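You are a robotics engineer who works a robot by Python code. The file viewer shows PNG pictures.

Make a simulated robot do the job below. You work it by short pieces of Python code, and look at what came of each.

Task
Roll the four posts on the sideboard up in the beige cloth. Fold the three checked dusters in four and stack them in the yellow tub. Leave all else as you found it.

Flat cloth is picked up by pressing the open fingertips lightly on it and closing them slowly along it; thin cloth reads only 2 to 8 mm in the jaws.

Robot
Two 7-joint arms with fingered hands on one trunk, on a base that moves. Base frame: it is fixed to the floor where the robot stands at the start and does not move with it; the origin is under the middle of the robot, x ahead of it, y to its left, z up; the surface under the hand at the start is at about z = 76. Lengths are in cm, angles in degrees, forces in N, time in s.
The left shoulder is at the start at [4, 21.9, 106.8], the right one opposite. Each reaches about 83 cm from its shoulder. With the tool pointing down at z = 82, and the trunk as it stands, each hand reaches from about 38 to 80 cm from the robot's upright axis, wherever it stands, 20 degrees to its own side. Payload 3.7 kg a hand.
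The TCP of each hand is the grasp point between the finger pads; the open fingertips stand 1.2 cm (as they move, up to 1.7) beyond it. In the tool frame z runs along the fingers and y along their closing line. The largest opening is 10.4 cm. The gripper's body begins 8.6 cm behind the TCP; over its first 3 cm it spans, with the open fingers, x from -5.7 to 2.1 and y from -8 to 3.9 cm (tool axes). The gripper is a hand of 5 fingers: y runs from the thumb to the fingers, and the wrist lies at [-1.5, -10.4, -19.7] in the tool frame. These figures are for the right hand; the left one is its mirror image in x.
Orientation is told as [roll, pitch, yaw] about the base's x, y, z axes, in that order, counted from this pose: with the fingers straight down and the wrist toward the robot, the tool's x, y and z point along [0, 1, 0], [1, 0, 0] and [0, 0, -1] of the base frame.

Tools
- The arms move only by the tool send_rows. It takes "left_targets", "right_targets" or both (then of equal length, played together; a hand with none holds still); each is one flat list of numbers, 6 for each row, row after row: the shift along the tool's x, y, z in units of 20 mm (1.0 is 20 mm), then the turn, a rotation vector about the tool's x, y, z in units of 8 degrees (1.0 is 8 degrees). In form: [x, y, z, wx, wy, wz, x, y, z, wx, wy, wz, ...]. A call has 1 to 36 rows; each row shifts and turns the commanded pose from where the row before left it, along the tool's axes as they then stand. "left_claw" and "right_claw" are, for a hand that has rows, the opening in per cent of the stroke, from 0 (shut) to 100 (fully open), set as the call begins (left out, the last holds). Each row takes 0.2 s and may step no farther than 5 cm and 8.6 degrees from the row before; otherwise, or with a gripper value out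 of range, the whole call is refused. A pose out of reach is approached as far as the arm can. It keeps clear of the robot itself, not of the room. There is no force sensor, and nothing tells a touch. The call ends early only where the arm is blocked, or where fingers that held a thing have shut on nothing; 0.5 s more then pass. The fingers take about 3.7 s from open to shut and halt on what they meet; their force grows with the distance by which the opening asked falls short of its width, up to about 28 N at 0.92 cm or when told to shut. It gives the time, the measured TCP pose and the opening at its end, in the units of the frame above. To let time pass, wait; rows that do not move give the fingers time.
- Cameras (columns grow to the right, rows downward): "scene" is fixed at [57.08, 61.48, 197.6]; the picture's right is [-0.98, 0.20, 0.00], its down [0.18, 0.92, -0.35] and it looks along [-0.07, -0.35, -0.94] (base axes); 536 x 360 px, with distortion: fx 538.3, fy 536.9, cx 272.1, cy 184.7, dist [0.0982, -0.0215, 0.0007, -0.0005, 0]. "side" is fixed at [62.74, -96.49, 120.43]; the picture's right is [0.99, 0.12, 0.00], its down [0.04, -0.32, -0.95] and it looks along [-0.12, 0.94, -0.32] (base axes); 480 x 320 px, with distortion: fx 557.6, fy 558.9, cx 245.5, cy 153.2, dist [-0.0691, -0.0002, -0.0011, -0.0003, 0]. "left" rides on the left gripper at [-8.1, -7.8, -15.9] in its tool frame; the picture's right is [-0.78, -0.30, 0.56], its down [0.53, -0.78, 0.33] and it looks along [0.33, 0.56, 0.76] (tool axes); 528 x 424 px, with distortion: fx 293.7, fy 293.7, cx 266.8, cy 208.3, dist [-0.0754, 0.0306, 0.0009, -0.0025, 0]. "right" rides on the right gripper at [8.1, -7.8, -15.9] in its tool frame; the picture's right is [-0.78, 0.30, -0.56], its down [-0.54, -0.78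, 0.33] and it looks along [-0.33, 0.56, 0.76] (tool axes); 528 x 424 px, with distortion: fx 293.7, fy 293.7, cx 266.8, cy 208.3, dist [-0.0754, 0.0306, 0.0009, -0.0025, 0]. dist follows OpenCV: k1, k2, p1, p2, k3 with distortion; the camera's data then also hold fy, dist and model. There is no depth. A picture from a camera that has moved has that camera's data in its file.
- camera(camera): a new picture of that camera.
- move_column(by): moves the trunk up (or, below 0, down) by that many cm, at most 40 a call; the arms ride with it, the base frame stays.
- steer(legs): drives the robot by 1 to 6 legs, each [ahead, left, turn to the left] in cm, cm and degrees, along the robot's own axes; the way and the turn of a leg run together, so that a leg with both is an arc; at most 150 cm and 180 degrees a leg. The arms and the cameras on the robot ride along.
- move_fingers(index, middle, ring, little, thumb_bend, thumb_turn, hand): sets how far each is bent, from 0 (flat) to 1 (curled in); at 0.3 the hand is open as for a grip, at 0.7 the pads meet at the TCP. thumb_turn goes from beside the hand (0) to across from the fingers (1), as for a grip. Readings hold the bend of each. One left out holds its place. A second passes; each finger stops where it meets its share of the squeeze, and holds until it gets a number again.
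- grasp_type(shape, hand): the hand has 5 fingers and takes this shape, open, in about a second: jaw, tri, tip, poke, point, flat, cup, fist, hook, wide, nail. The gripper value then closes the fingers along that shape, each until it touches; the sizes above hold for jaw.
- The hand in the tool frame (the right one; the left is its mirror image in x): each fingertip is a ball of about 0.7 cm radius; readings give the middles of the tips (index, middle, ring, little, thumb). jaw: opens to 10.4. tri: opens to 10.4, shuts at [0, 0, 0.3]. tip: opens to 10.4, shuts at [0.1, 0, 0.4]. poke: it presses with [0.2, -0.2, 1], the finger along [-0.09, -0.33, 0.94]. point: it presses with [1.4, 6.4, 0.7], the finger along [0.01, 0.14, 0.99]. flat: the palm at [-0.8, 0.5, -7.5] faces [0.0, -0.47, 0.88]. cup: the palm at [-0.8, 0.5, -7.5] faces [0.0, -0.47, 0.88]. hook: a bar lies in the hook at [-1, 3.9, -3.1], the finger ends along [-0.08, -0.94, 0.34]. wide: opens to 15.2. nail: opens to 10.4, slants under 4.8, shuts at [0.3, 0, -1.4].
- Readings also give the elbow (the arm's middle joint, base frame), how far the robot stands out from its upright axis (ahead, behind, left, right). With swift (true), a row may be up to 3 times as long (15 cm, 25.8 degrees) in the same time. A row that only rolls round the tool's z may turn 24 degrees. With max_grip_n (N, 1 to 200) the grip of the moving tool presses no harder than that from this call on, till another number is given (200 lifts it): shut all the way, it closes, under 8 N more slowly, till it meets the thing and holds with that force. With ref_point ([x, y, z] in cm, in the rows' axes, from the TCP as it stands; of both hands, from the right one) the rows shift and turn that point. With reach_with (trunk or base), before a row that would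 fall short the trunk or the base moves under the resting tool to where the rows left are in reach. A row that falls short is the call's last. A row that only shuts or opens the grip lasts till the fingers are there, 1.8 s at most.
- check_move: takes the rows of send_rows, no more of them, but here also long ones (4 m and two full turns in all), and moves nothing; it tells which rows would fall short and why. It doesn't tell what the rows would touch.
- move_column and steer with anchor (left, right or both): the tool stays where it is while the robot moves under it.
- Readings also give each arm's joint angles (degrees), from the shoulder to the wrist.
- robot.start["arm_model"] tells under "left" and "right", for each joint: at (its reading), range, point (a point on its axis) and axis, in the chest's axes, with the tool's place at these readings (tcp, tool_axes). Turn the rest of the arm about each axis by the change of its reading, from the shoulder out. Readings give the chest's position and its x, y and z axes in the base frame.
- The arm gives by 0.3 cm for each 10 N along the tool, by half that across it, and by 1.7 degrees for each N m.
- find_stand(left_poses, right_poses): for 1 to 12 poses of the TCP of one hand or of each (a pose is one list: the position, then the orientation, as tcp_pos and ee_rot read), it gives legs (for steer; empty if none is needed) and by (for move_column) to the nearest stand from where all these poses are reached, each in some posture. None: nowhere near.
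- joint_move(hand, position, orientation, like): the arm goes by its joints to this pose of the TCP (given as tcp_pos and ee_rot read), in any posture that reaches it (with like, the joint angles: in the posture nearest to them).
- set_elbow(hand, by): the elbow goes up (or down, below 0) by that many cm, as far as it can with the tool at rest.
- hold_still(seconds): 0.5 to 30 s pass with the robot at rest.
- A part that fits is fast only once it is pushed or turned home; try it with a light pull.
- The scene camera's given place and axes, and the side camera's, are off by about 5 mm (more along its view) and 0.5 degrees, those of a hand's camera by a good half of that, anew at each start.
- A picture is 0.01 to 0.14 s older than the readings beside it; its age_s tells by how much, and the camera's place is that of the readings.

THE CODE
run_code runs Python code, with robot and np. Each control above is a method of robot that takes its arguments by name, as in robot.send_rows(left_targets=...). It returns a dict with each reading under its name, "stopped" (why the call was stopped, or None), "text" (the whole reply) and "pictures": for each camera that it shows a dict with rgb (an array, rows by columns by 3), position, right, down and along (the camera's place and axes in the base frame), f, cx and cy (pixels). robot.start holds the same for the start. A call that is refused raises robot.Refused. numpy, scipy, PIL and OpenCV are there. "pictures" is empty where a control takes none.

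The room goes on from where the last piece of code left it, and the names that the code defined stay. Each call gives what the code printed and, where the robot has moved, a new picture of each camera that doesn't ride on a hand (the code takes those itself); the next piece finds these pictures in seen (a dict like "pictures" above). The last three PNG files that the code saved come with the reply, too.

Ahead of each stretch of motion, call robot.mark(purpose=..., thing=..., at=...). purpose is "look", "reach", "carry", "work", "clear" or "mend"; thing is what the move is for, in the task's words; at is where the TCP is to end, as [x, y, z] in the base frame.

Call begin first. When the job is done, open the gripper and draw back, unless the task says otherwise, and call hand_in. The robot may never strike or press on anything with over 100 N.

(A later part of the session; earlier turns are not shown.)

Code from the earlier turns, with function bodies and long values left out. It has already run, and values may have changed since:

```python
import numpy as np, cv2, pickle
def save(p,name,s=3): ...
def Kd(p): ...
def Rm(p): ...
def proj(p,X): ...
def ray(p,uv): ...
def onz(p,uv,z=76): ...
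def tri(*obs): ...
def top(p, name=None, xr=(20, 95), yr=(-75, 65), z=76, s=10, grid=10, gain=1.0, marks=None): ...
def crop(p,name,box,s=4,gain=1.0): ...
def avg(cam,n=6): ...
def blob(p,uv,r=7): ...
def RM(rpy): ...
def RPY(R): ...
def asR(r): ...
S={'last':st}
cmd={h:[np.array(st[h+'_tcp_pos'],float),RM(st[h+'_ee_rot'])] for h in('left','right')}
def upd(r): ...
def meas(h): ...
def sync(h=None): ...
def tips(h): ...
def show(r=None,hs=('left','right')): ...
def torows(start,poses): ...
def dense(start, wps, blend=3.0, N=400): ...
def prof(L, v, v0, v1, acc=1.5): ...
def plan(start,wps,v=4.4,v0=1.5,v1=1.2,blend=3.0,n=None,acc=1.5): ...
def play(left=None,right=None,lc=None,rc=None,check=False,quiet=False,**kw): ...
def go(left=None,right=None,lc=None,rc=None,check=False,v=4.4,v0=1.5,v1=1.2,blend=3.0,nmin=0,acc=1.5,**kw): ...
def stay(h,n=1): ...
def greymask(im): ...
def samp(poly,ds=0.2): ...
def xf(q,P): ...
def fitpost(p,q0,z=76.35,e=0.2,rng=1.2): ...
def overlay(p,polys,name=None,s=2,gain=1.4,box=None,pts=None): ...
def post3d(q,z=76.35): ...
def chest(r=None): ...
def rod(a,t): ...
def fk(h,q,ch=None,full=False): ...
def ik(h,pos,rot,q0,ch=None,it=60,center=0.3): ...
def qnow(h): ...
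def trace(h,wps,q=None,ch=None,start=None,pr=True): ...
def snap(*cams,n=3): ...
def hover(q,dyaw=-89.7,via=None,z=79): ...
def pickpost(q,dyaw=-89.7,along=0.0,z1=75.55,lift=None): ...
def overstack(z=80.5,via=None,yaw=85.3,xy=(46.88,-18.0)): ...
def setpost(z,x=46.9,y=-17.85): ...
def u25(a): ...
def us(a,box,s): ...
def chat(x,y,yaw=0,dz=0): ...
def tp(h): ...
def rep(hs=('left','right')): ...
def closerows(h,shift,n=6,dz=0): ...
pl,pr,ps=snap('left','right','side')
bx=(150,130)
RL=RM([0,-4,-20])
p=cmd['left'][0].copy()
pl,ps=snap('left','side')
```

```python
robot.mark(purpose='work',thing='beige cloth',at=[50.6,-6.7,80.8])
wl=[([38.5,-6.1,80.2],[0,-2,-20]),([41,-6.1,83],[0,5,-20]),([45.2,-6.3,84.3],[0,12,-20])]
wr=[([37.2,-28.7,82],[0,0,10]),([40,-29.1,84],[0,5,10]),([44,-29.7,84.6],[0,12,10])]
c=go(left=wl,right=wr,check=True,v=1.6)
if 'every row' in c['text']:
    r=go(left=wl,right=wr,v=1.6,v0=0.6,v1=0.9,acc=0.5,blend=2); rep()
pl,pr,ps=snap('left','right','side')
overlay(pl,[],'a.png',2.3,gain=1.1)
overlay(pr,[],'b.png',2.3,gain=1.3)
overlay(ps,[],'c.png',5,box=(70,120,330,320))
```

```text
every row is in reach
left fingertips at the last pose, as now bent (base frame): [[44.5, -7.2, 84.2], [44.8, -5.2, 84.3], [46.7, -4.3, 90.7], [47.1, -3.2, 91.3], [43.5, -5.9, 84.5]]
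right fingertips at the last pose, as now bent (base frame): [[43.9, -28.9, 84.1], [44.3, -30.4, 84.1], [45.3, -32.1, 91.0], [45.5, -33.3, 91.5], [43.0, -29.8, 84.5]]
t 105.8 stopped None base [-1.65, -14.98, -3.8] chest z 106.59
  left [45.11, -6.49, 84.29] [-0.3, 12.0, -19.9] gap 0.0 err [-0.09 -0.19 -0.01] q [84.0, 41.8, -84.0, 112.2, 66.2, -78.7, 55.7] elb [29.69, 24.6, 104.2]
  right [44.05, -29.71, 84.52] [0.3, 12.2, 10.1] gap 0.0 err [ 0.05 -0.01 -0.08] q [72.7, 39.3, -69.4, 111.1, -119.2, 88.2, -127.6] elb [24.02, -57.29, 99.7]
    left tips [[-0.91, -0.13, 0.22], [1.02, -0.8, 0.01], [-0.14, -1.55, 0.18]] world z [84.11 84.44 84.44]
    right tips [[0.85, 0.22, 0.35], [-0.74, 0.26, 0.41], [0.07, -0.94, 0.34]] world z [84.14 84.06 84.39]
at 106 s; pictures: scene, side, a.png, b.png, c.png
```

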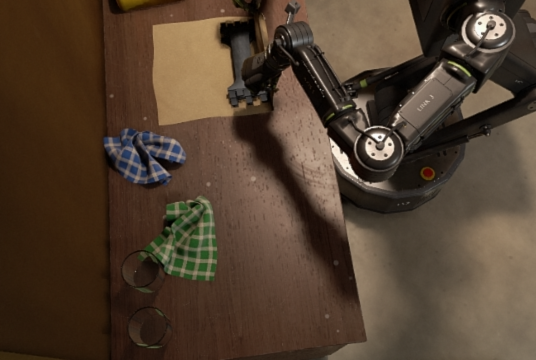

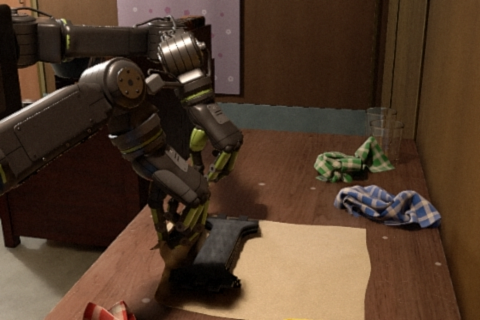

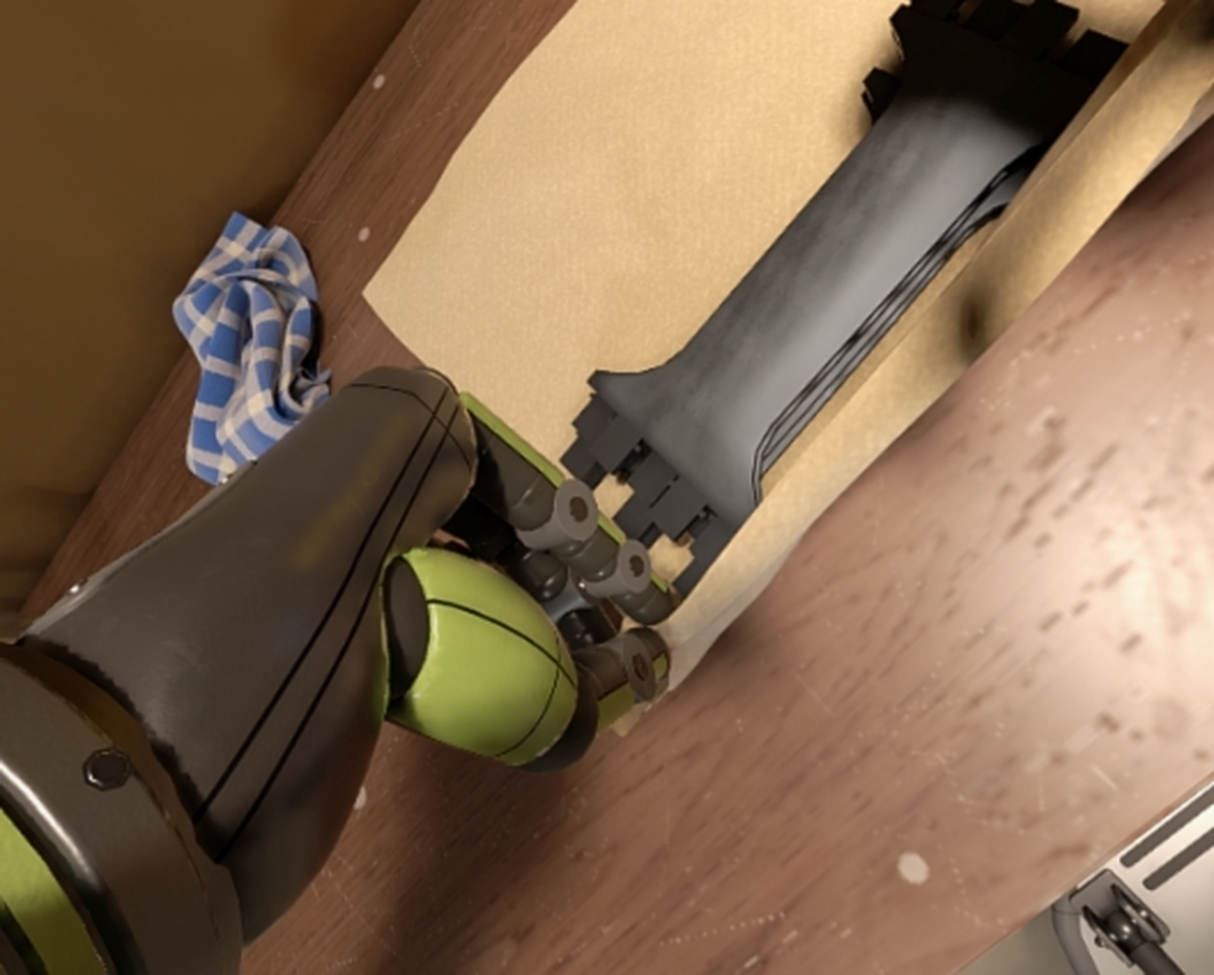

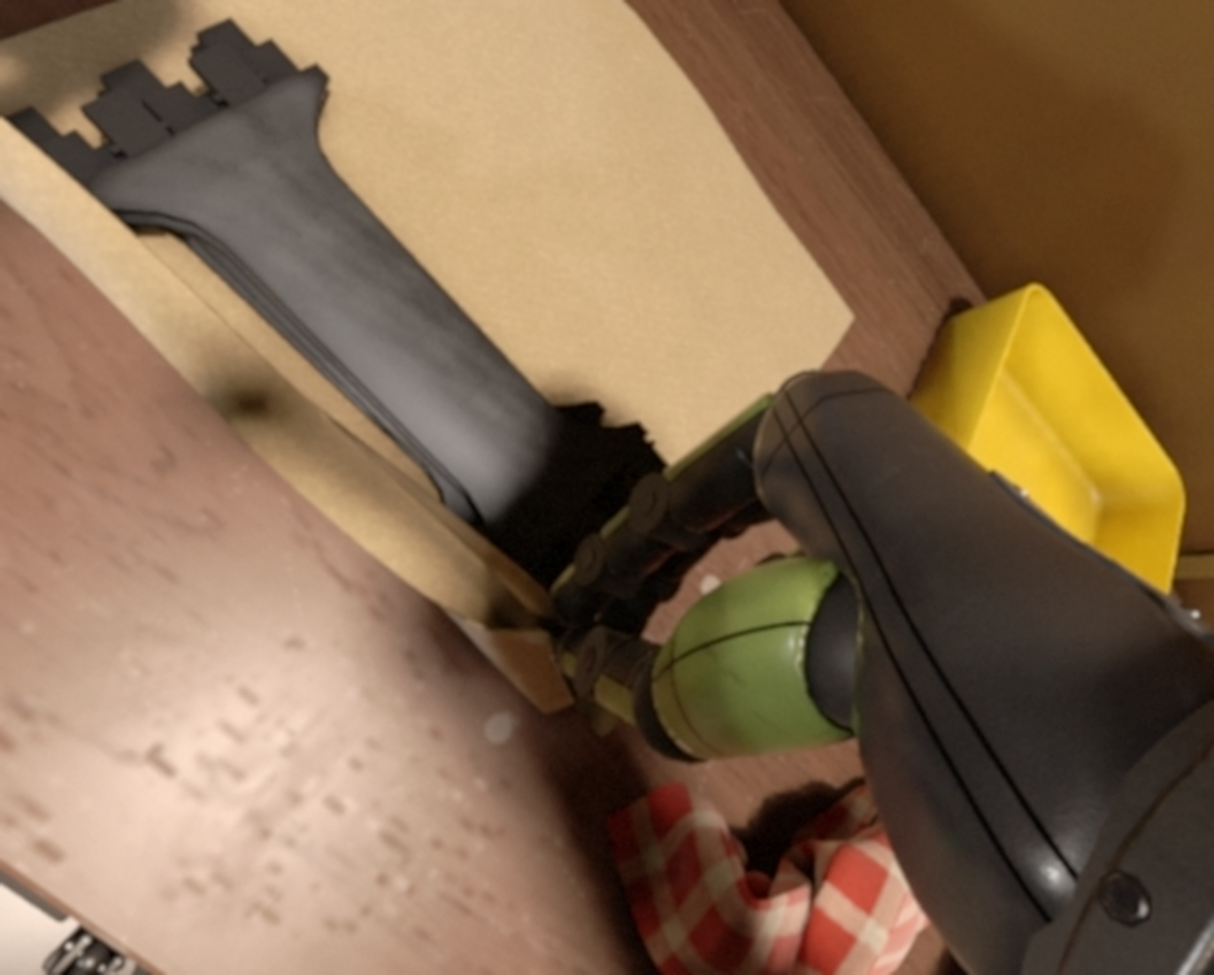

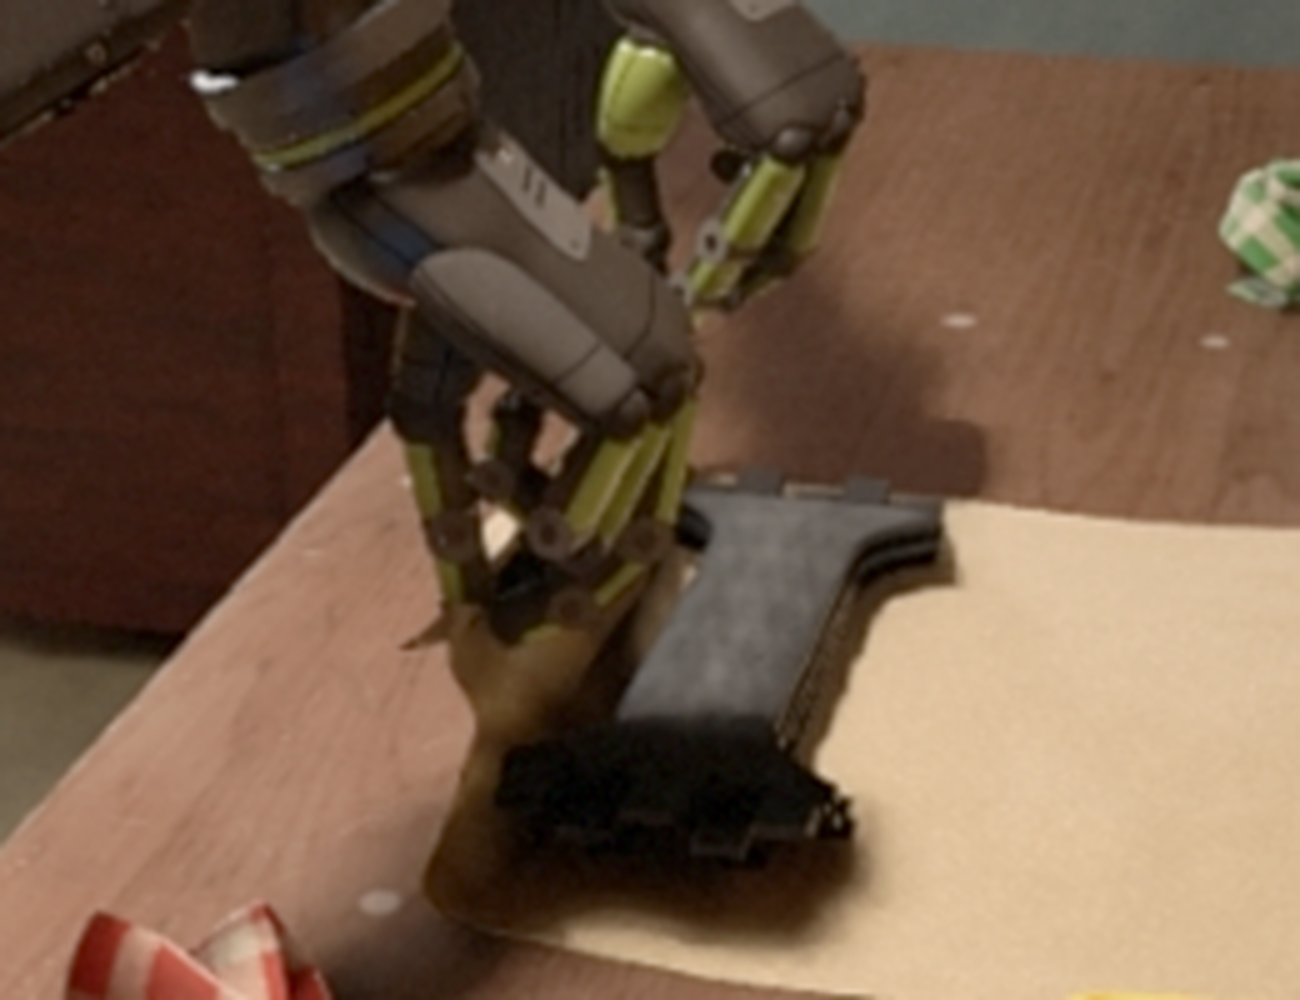

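```python
wl=[([48.8,-6.6,83.3],[0,19,-20]),([51.5,-6.8,80.9],[0,25,-20])]
wr=[([47.7,-30.0,83.4],[0,19,10]),([50.4,-30.3,80.7],[0,25,10])]
c=go(left=wl,right=wr,check=True,v=1.4)
if 'every row' in c['text']:
    r=go(left=wl,right=wr,v=1.4,v0=0.7,v1=0.5,acc=0.5,blend=2); rep()
pl,pr,ps=snap('left','right','side')
overlay(pl,[],'a.png',2.3,gain=1.1)
overlay(pr,[],'b.png',2.3,gain=1.3)
overlay(ps,[],'c.png',5,box=(70,120,330,320),gain=1.8)
```

```text
every row is in reach
left fingertips at the last pose, as now bent (base frame): [[50.9, -7.7, 80.8], [51.1, -5.7, 81.3], [54.5, -5.4, 87.0], [55.0, -4.3, 87.5], [50.0, -6.6, 81.4]]
right fingertips at the last pose, as now bent (base frame): [[50.2, -29.5, 80.2], [50.6, -31.0, 80.2], [53.1, -32.4, 86.8], [53.4, -33.6, 87.3], [49.4, -30.4, 80.8]]
t 108.2 stopped None base [-1.66, -14.98, -3.8] chest z 106.59
  left [51.38, -7.0, 80.88] [0.2, 25.1, -19.8] gap 0.0 err [-0.12 -0.2  -0.02] q [82.7, 28.7, -84.7, 82.2, 75.9, -81.5, 37.6] elb [32.99, 18.19, 103.19]
  right [50.42, -30.31, 80.68] [0.3, 24.8, 9.9] gap 0.0 err [ 0.02 -0.01 -0.02] q [74.7, 27.4, -72.1, 80.9, -112.4, 88.1, -143.8] elb [27.8, -51.79, 99.5]
    left tips [[-0.92, -0.15, 0.32], [1.02, -0.8, 0.01], [-0.24, -1.38, 0.21]] world z [80.65 81.21 81.27]
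    right tips [[0.85, 0.22, 0.35], [-0.74, 0.26, 0.41], [0.07, -0.94, 0.34]] world z [80.27 80.2  80.77]
at 109 s; pictures: scene, side, a.png, b.png, c.png
```

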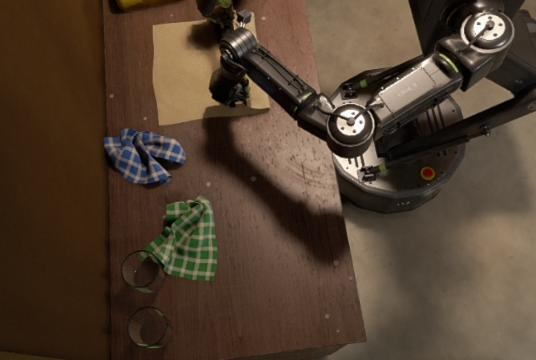

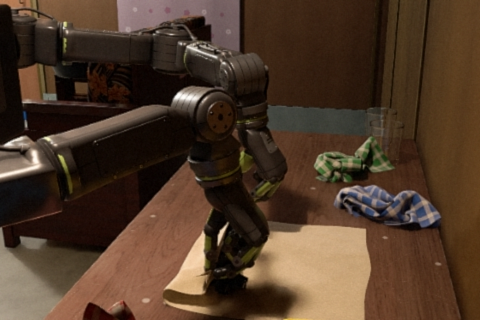

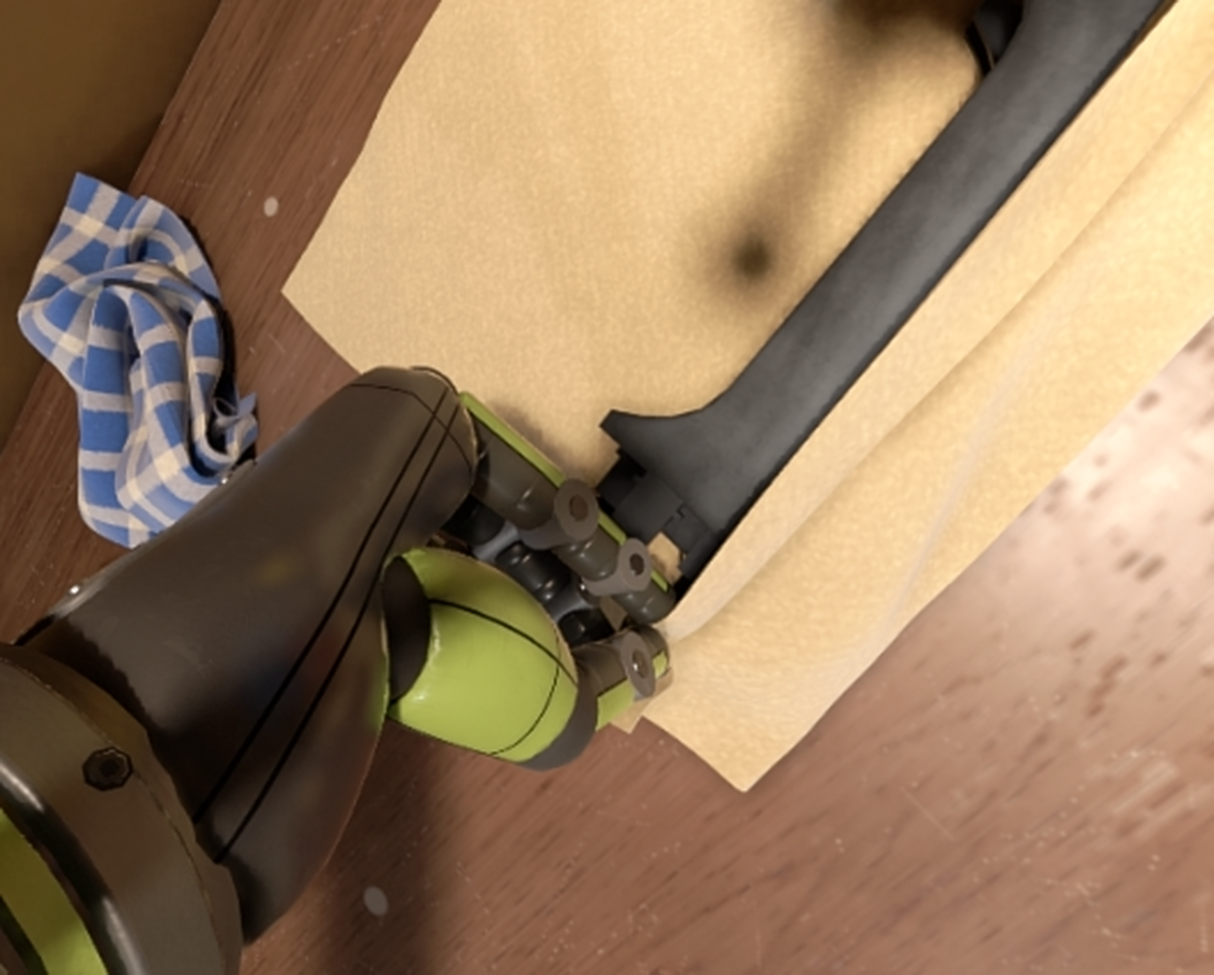

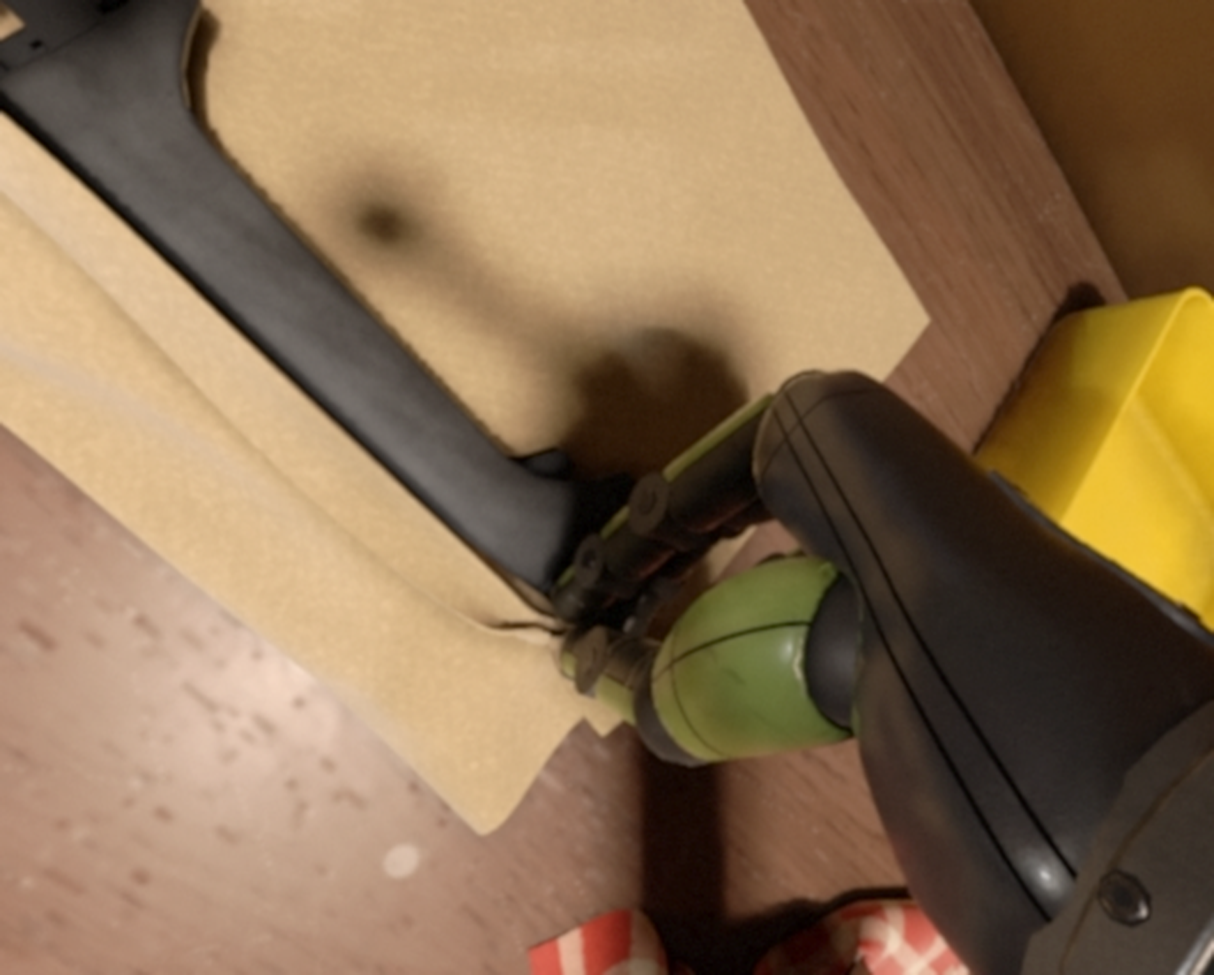

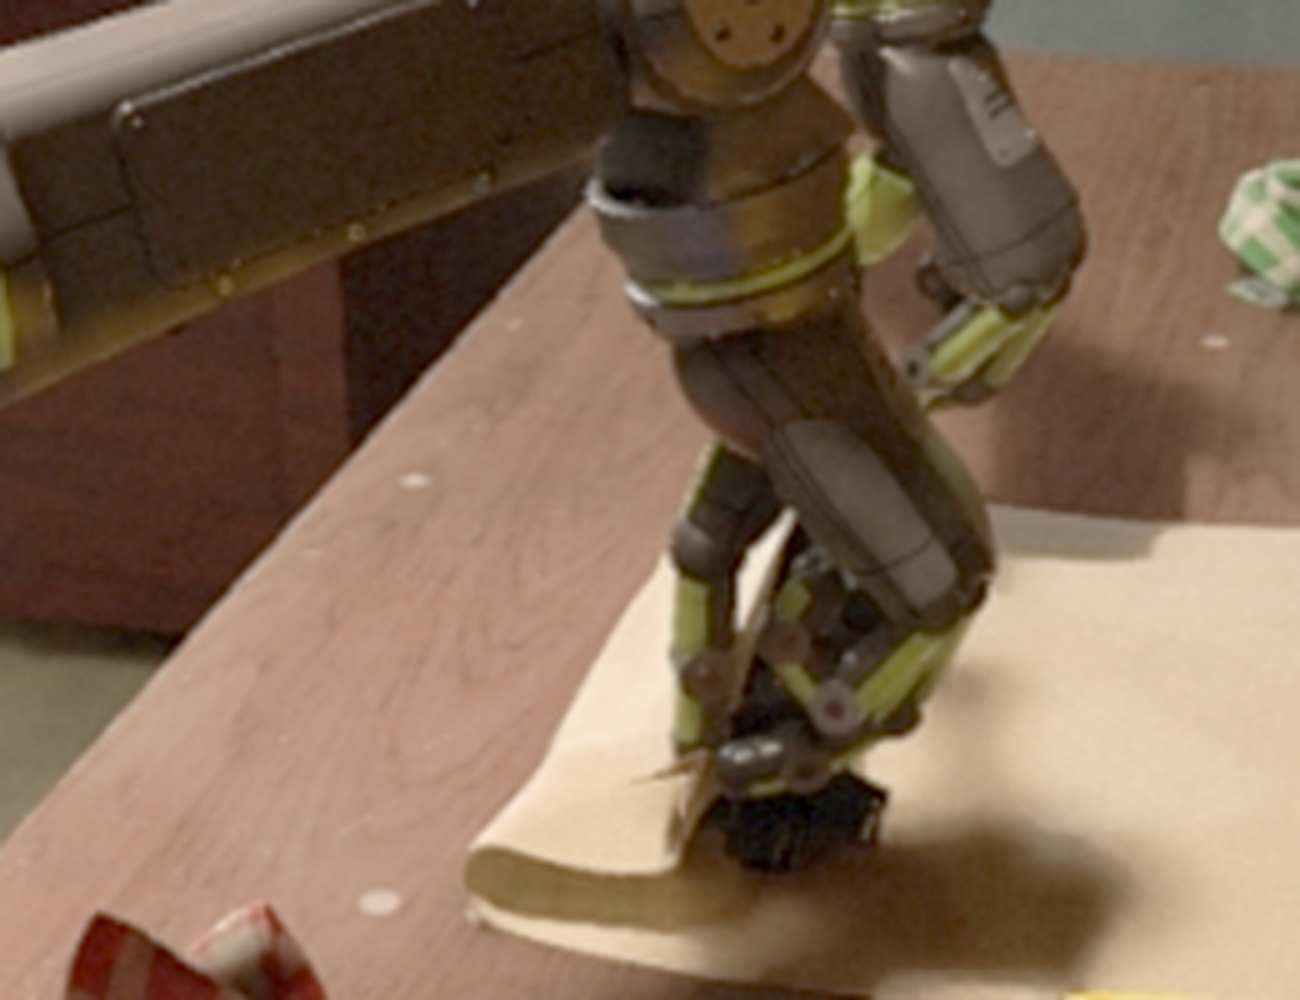

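```python
r=go(left=[([52.4,-6.9,80.9],[0,25,-20])],right=[([51.4,-30.4,80.7],[0,25,10])],v=0.6,v0=0.5,v1=0.5,quiet=True)
robot.mark(purpose='clear',thing='beige cloth',at=[58,-7,84])
RL=cmd['left'][1];RR=cmd['right'][1]; pL,pR=cmd['left'][0].copy(),cmd['right'][0].copy()
ds=[np.array(d) for d in([0,0,0.2],[0.3,0,0.5],[0.9,0,0.7],[1.8,-0.1,0.8],[2.9,-0.2,0.9],[4,-0.3,1.2],[5,-0.4,2.0])]
r=play(left=[(pL+d,RL) for d in ds],right=[(pR+d,RR) for d in ds],lc=45,rc=45); rep()
pl,pr,ps=snap('left','right','side')
overlay(pl,[],'a.png',2.3,gain=1.1)
overlay(pr,[],'b.png',2.3,gain=1.3)
overlay(ps,[],'c.png',5,box=(70,120,330,320),gain=1.8)
```

```text
t 111.9 stopped None base [-1.65, -14.98, -3.8] chest z 106.73
  left [57.39, -7.47, 82.92] [0.0, 25.2, -19.9] gap 4.66 err [-0.01 -0.17  0.02] q [85.2, 20.1, -83.1, 61.7, 78.3, -81.6, 25.5] elb [34.5, 13.69, 104.4]
  right [56.48, -30.89, 82.66] [0.3, 25.1, 10.1] gap 4.7 err [ 0.08 -0.09 -0.04] q [79.7, 18.7, -71.9, 59.5, -110.8, 86.4, -155.8] elb [30.2, -47.4, 101.9]
    left tips [[-0.93, 3.12, 0.38], [0.89, 3.04, 0.37], [0.03, -3.21, 0.36]] world z [81.25 81.29 83.96]
    right tips [[0.84, 3.01, 0.36], [-0.9, 3.02, 0.47], [0.07, -3.04, 0.25]] world z [81.06 80.95 83.72]
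at 112 s; pictures: scene, side, a.png, b.png, c.png
```

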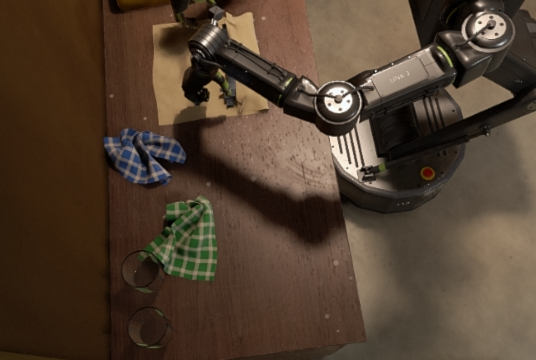

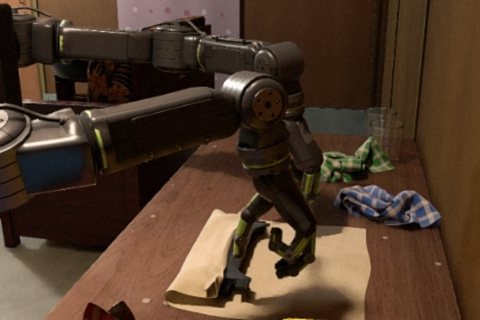

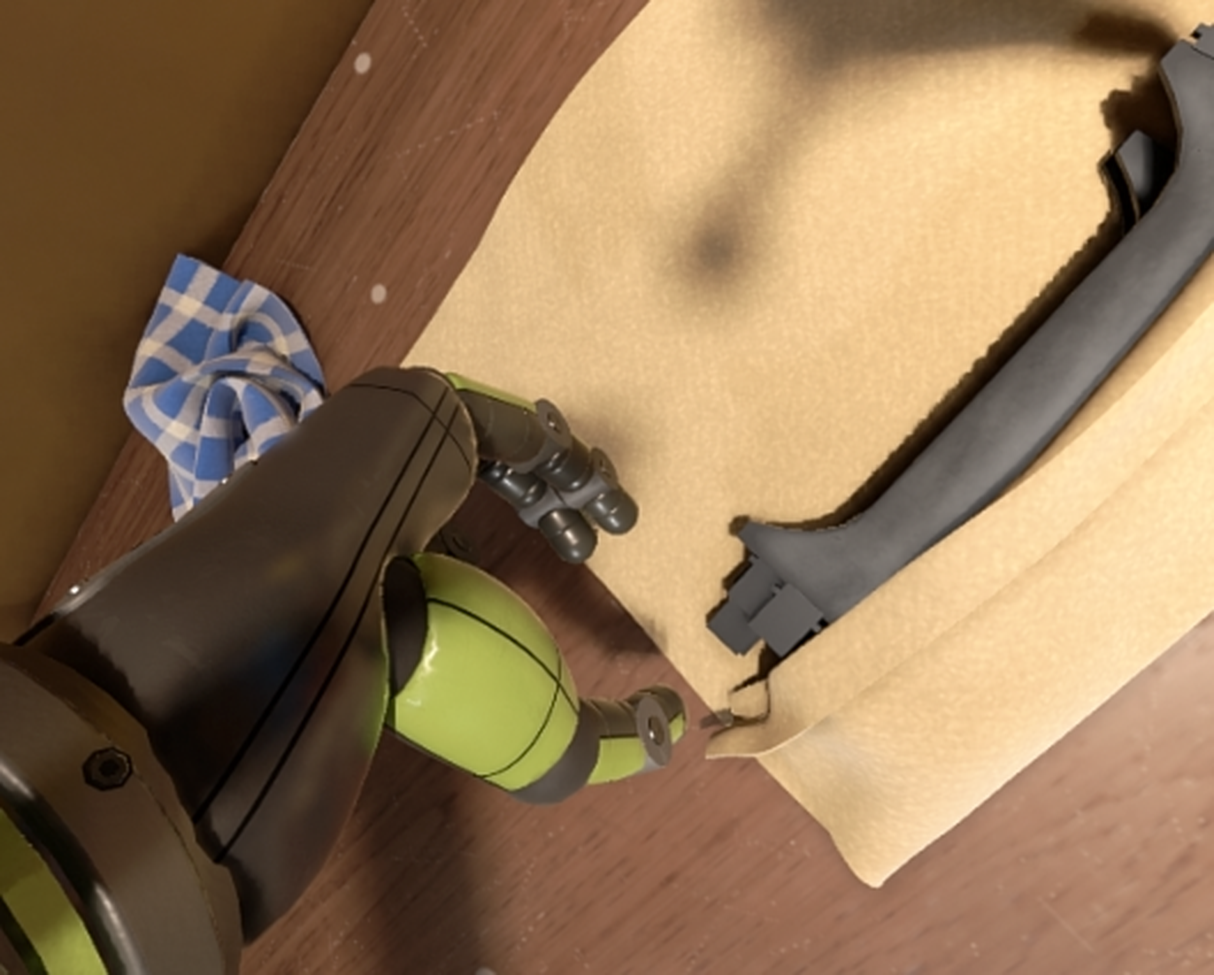

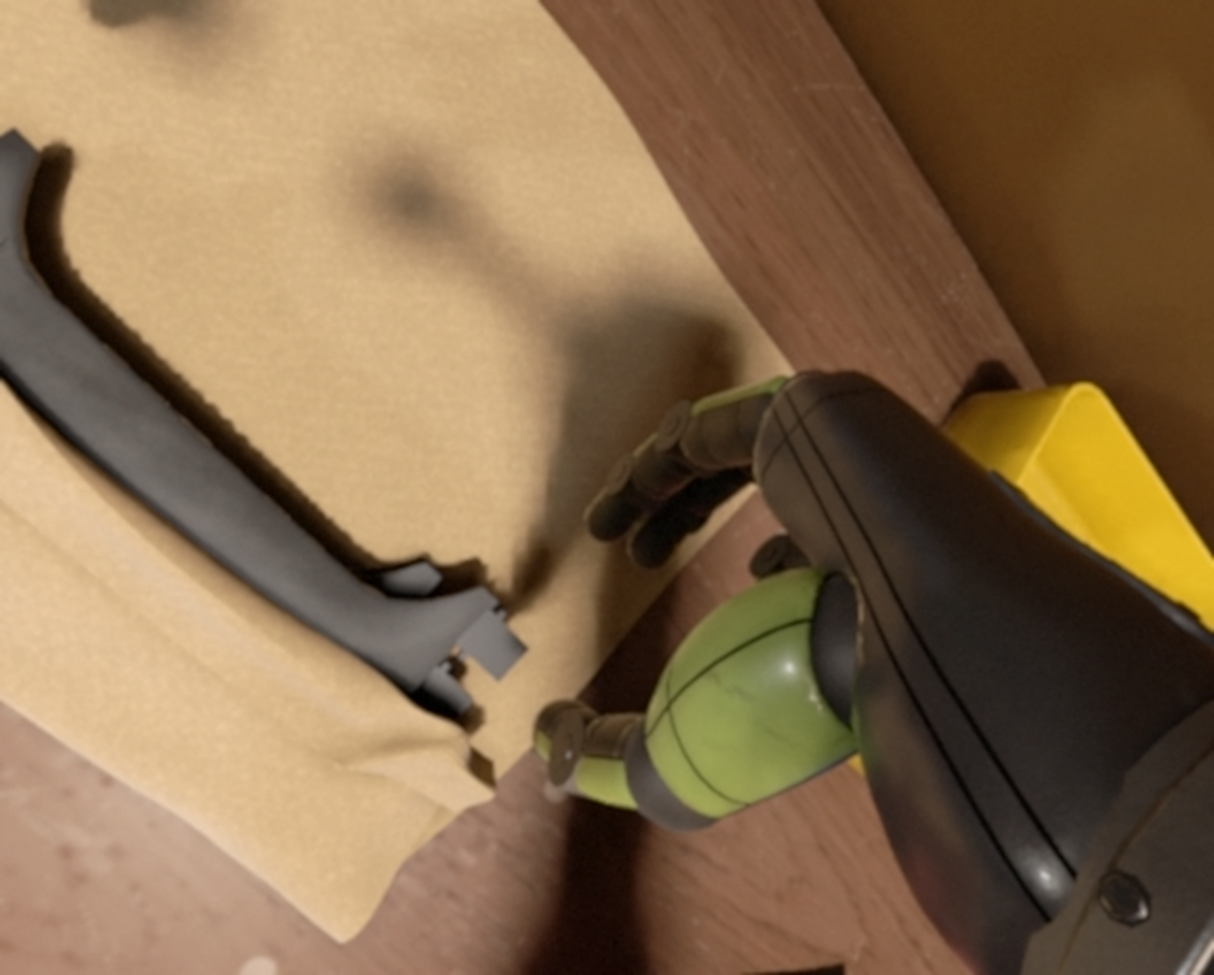

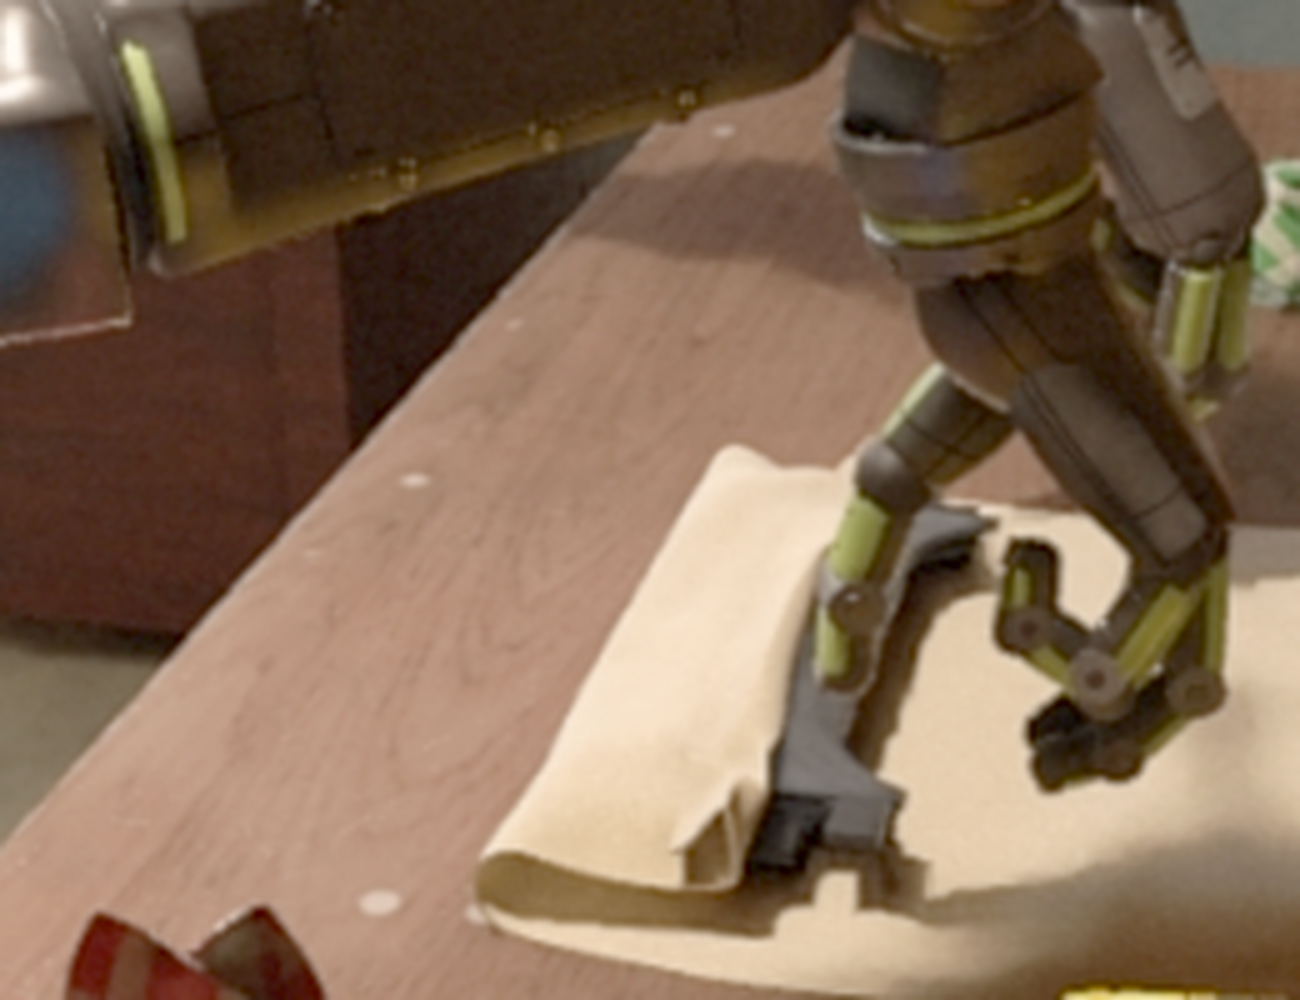

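```python
top(pl,'a.png',xr=(38,62),yr=(-34,2),s=30,z=79.3,grid=2,gain=1.0)
top(pr,'b.png',xr=(38,62),yr=(-40,-4),s=30,z=79.3,grid=2,gain=1.2)
pc=snap('scene'); top(pc,'c.png',xr=(35,80),yr=(-40,5),s=20,z=78,grid=5,gain=1.6)
```

```text
at 112 s; pictures: a.png, b.png, c.png
```

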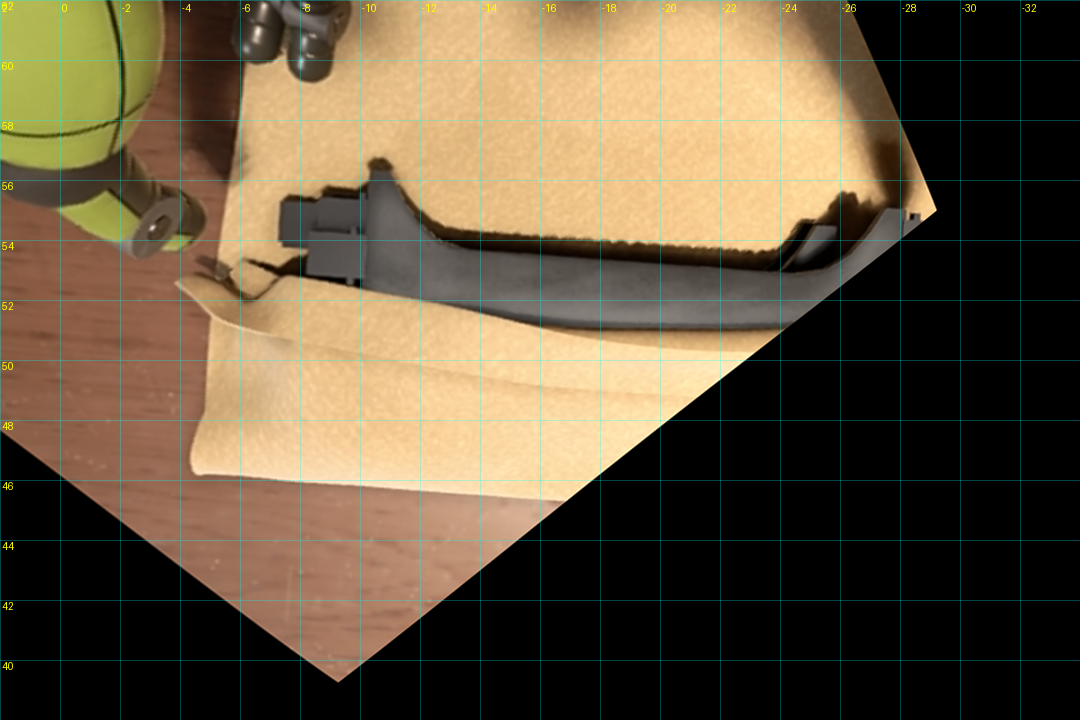

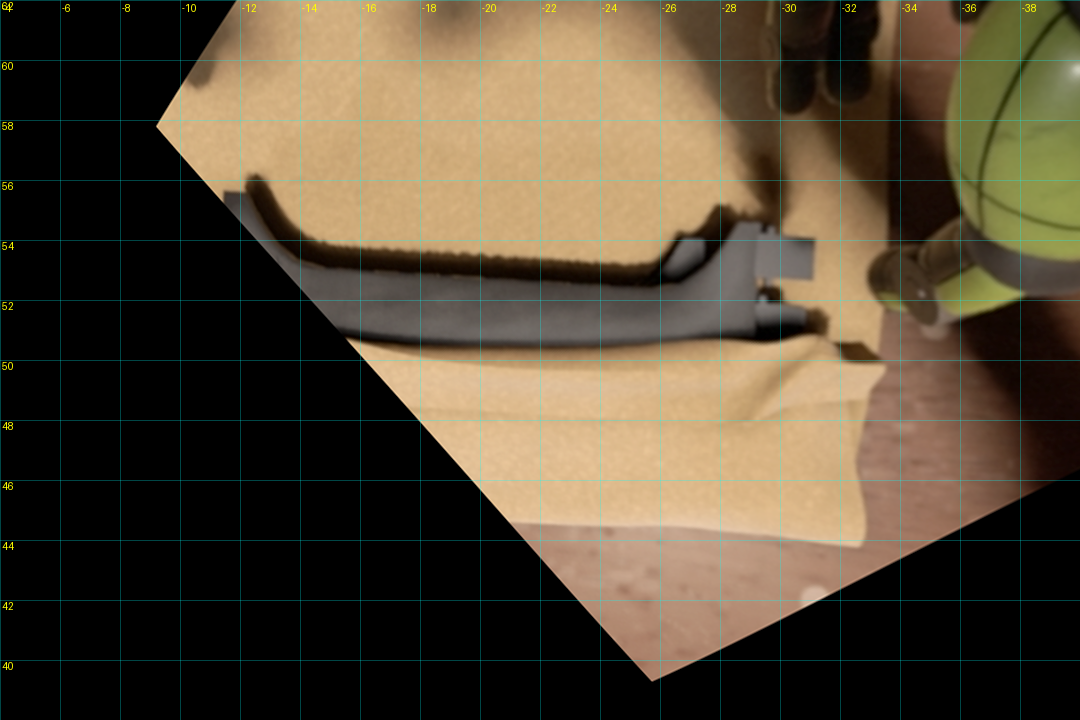

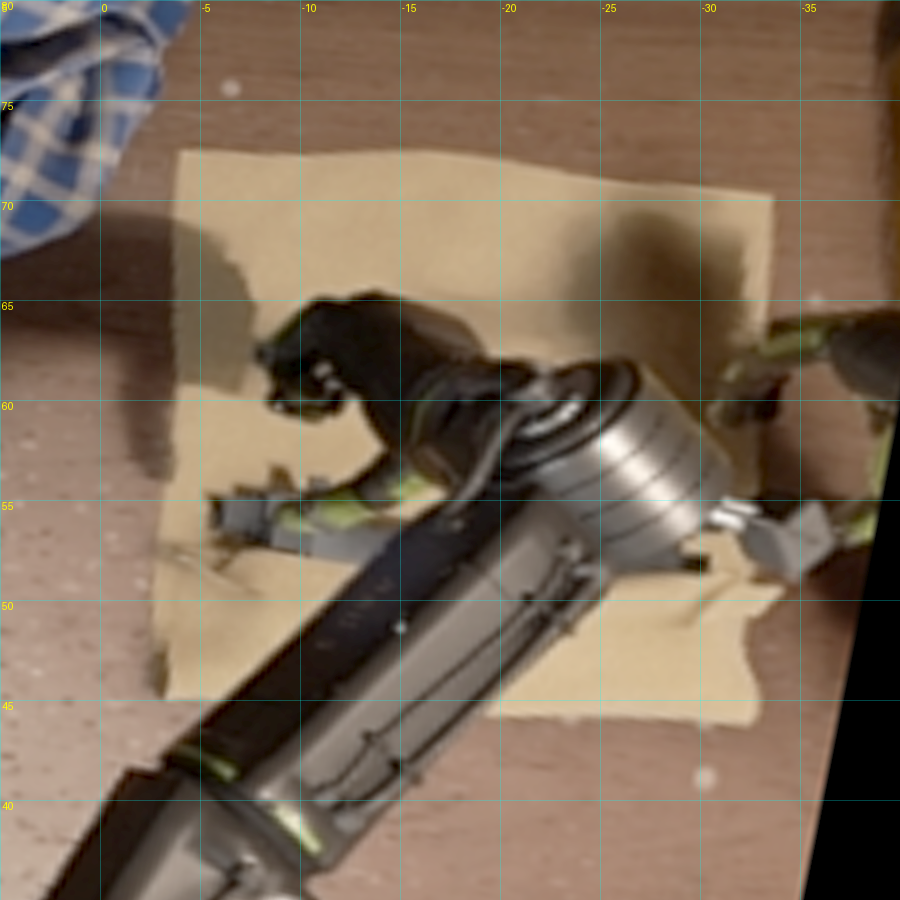

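```python
def at_tip(h,P,rot,i=4):
    R=asR(rot); t=np.mean(np.array(S['last'][h+'_fingertips'])[np.atleast_1d(i)],0); return (np.array(P,float)-R@t,R)
robot.mark(purpose='mend',thing='beige cloth',at=[57.5,-11.5,81.5])
oL=[0,-14,-33]; oR=[0,-14,23]
wl=[at_tip('left',[51.5,-8.5,83.5],[0,0,-28]),at_tip('left',[49.0,-9.6,81.8],oL),at_tip('left',[48.9,-9.6,80.35],oL)]
wr=[at_tip('right',[50,-29.5,83.3],[0,0,18]),at_tip('right',[47.0,-28.2,81.6],oR),at_tip('right',[46.9,-28.2,80.15],oR)]
c=go(left=wl,right=wr,check=True,v=3.5,v1=0.5)
if 'every row' in c['text']:
    r=go(left=wl,right=wr,v=3.5,v1=0.4,blend=1.2,acc=0.8); rep()
pl,pr,ps=snap('left','right','side')
overlay(pl,[],'a.png',3,gain=1.1,box=(150,80,528,424))
overlay(pr,[],'b.png',3,gain=1.4,box=(0,80,380,424))
overlay(ps,[],'c.png',5,box=(70,120,330,320),gain=1.8)
```

```text
every row is in reach
left fingertips at the last pose, as now bent (base frame): [[53.5, -13.8, 81.8], [54.4, -12.3, 81.8], [51.0, -8.2, 86.6], [51.5, -7.1, 87.3], [48.8, -9.7, 80.4]]
right fingertips at the last pose, as now bent (base frame): [[52.0, -25.3, 81.4], [52.7, -26.8, 81.4], [48.7, -30.3, 86.3], [48.8, -31.4, 86.9], [46.9, -28.3, 80.0]]
t 114.5 stopped None base [-1.65, -14.98, -3.8] chest z 106.6
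  left [51.32, -11.48, 81.43] [0.0, -14.2, -32.8] gap 4.66 err [-0.1  -0.21 -0.05] q [71.5, 42.6, -83.4, 111.1, 36.7, -52.0, 52.8] elb [28.3, 25.1, 99.01]
  right [49.59, -27.25, 81.08] [0.0, -13.9, 23.1] gap 4.7 err [ 0.   -0.11 -0.05] q [61.0, 44.1, -71.3, 113.4, -144.4, 57.0, -133.2] elb [20.51, -59.08, 95.52]
    left tips [[-0.93, 3.12, 0.38], [0.89, 3.04, 0.37], [0.03, -3.21, 0.36]] world z [81.83 81.82 80.29]
    right tips [[0.84, 3.01, 0.36], [-0.88, 3.09, 0.44], [0.07, -3.04, 0.25]] world z [81.45 81.4  80.11]
at 114 s; pictures: scene, side, a.png, b.png, c.png
```

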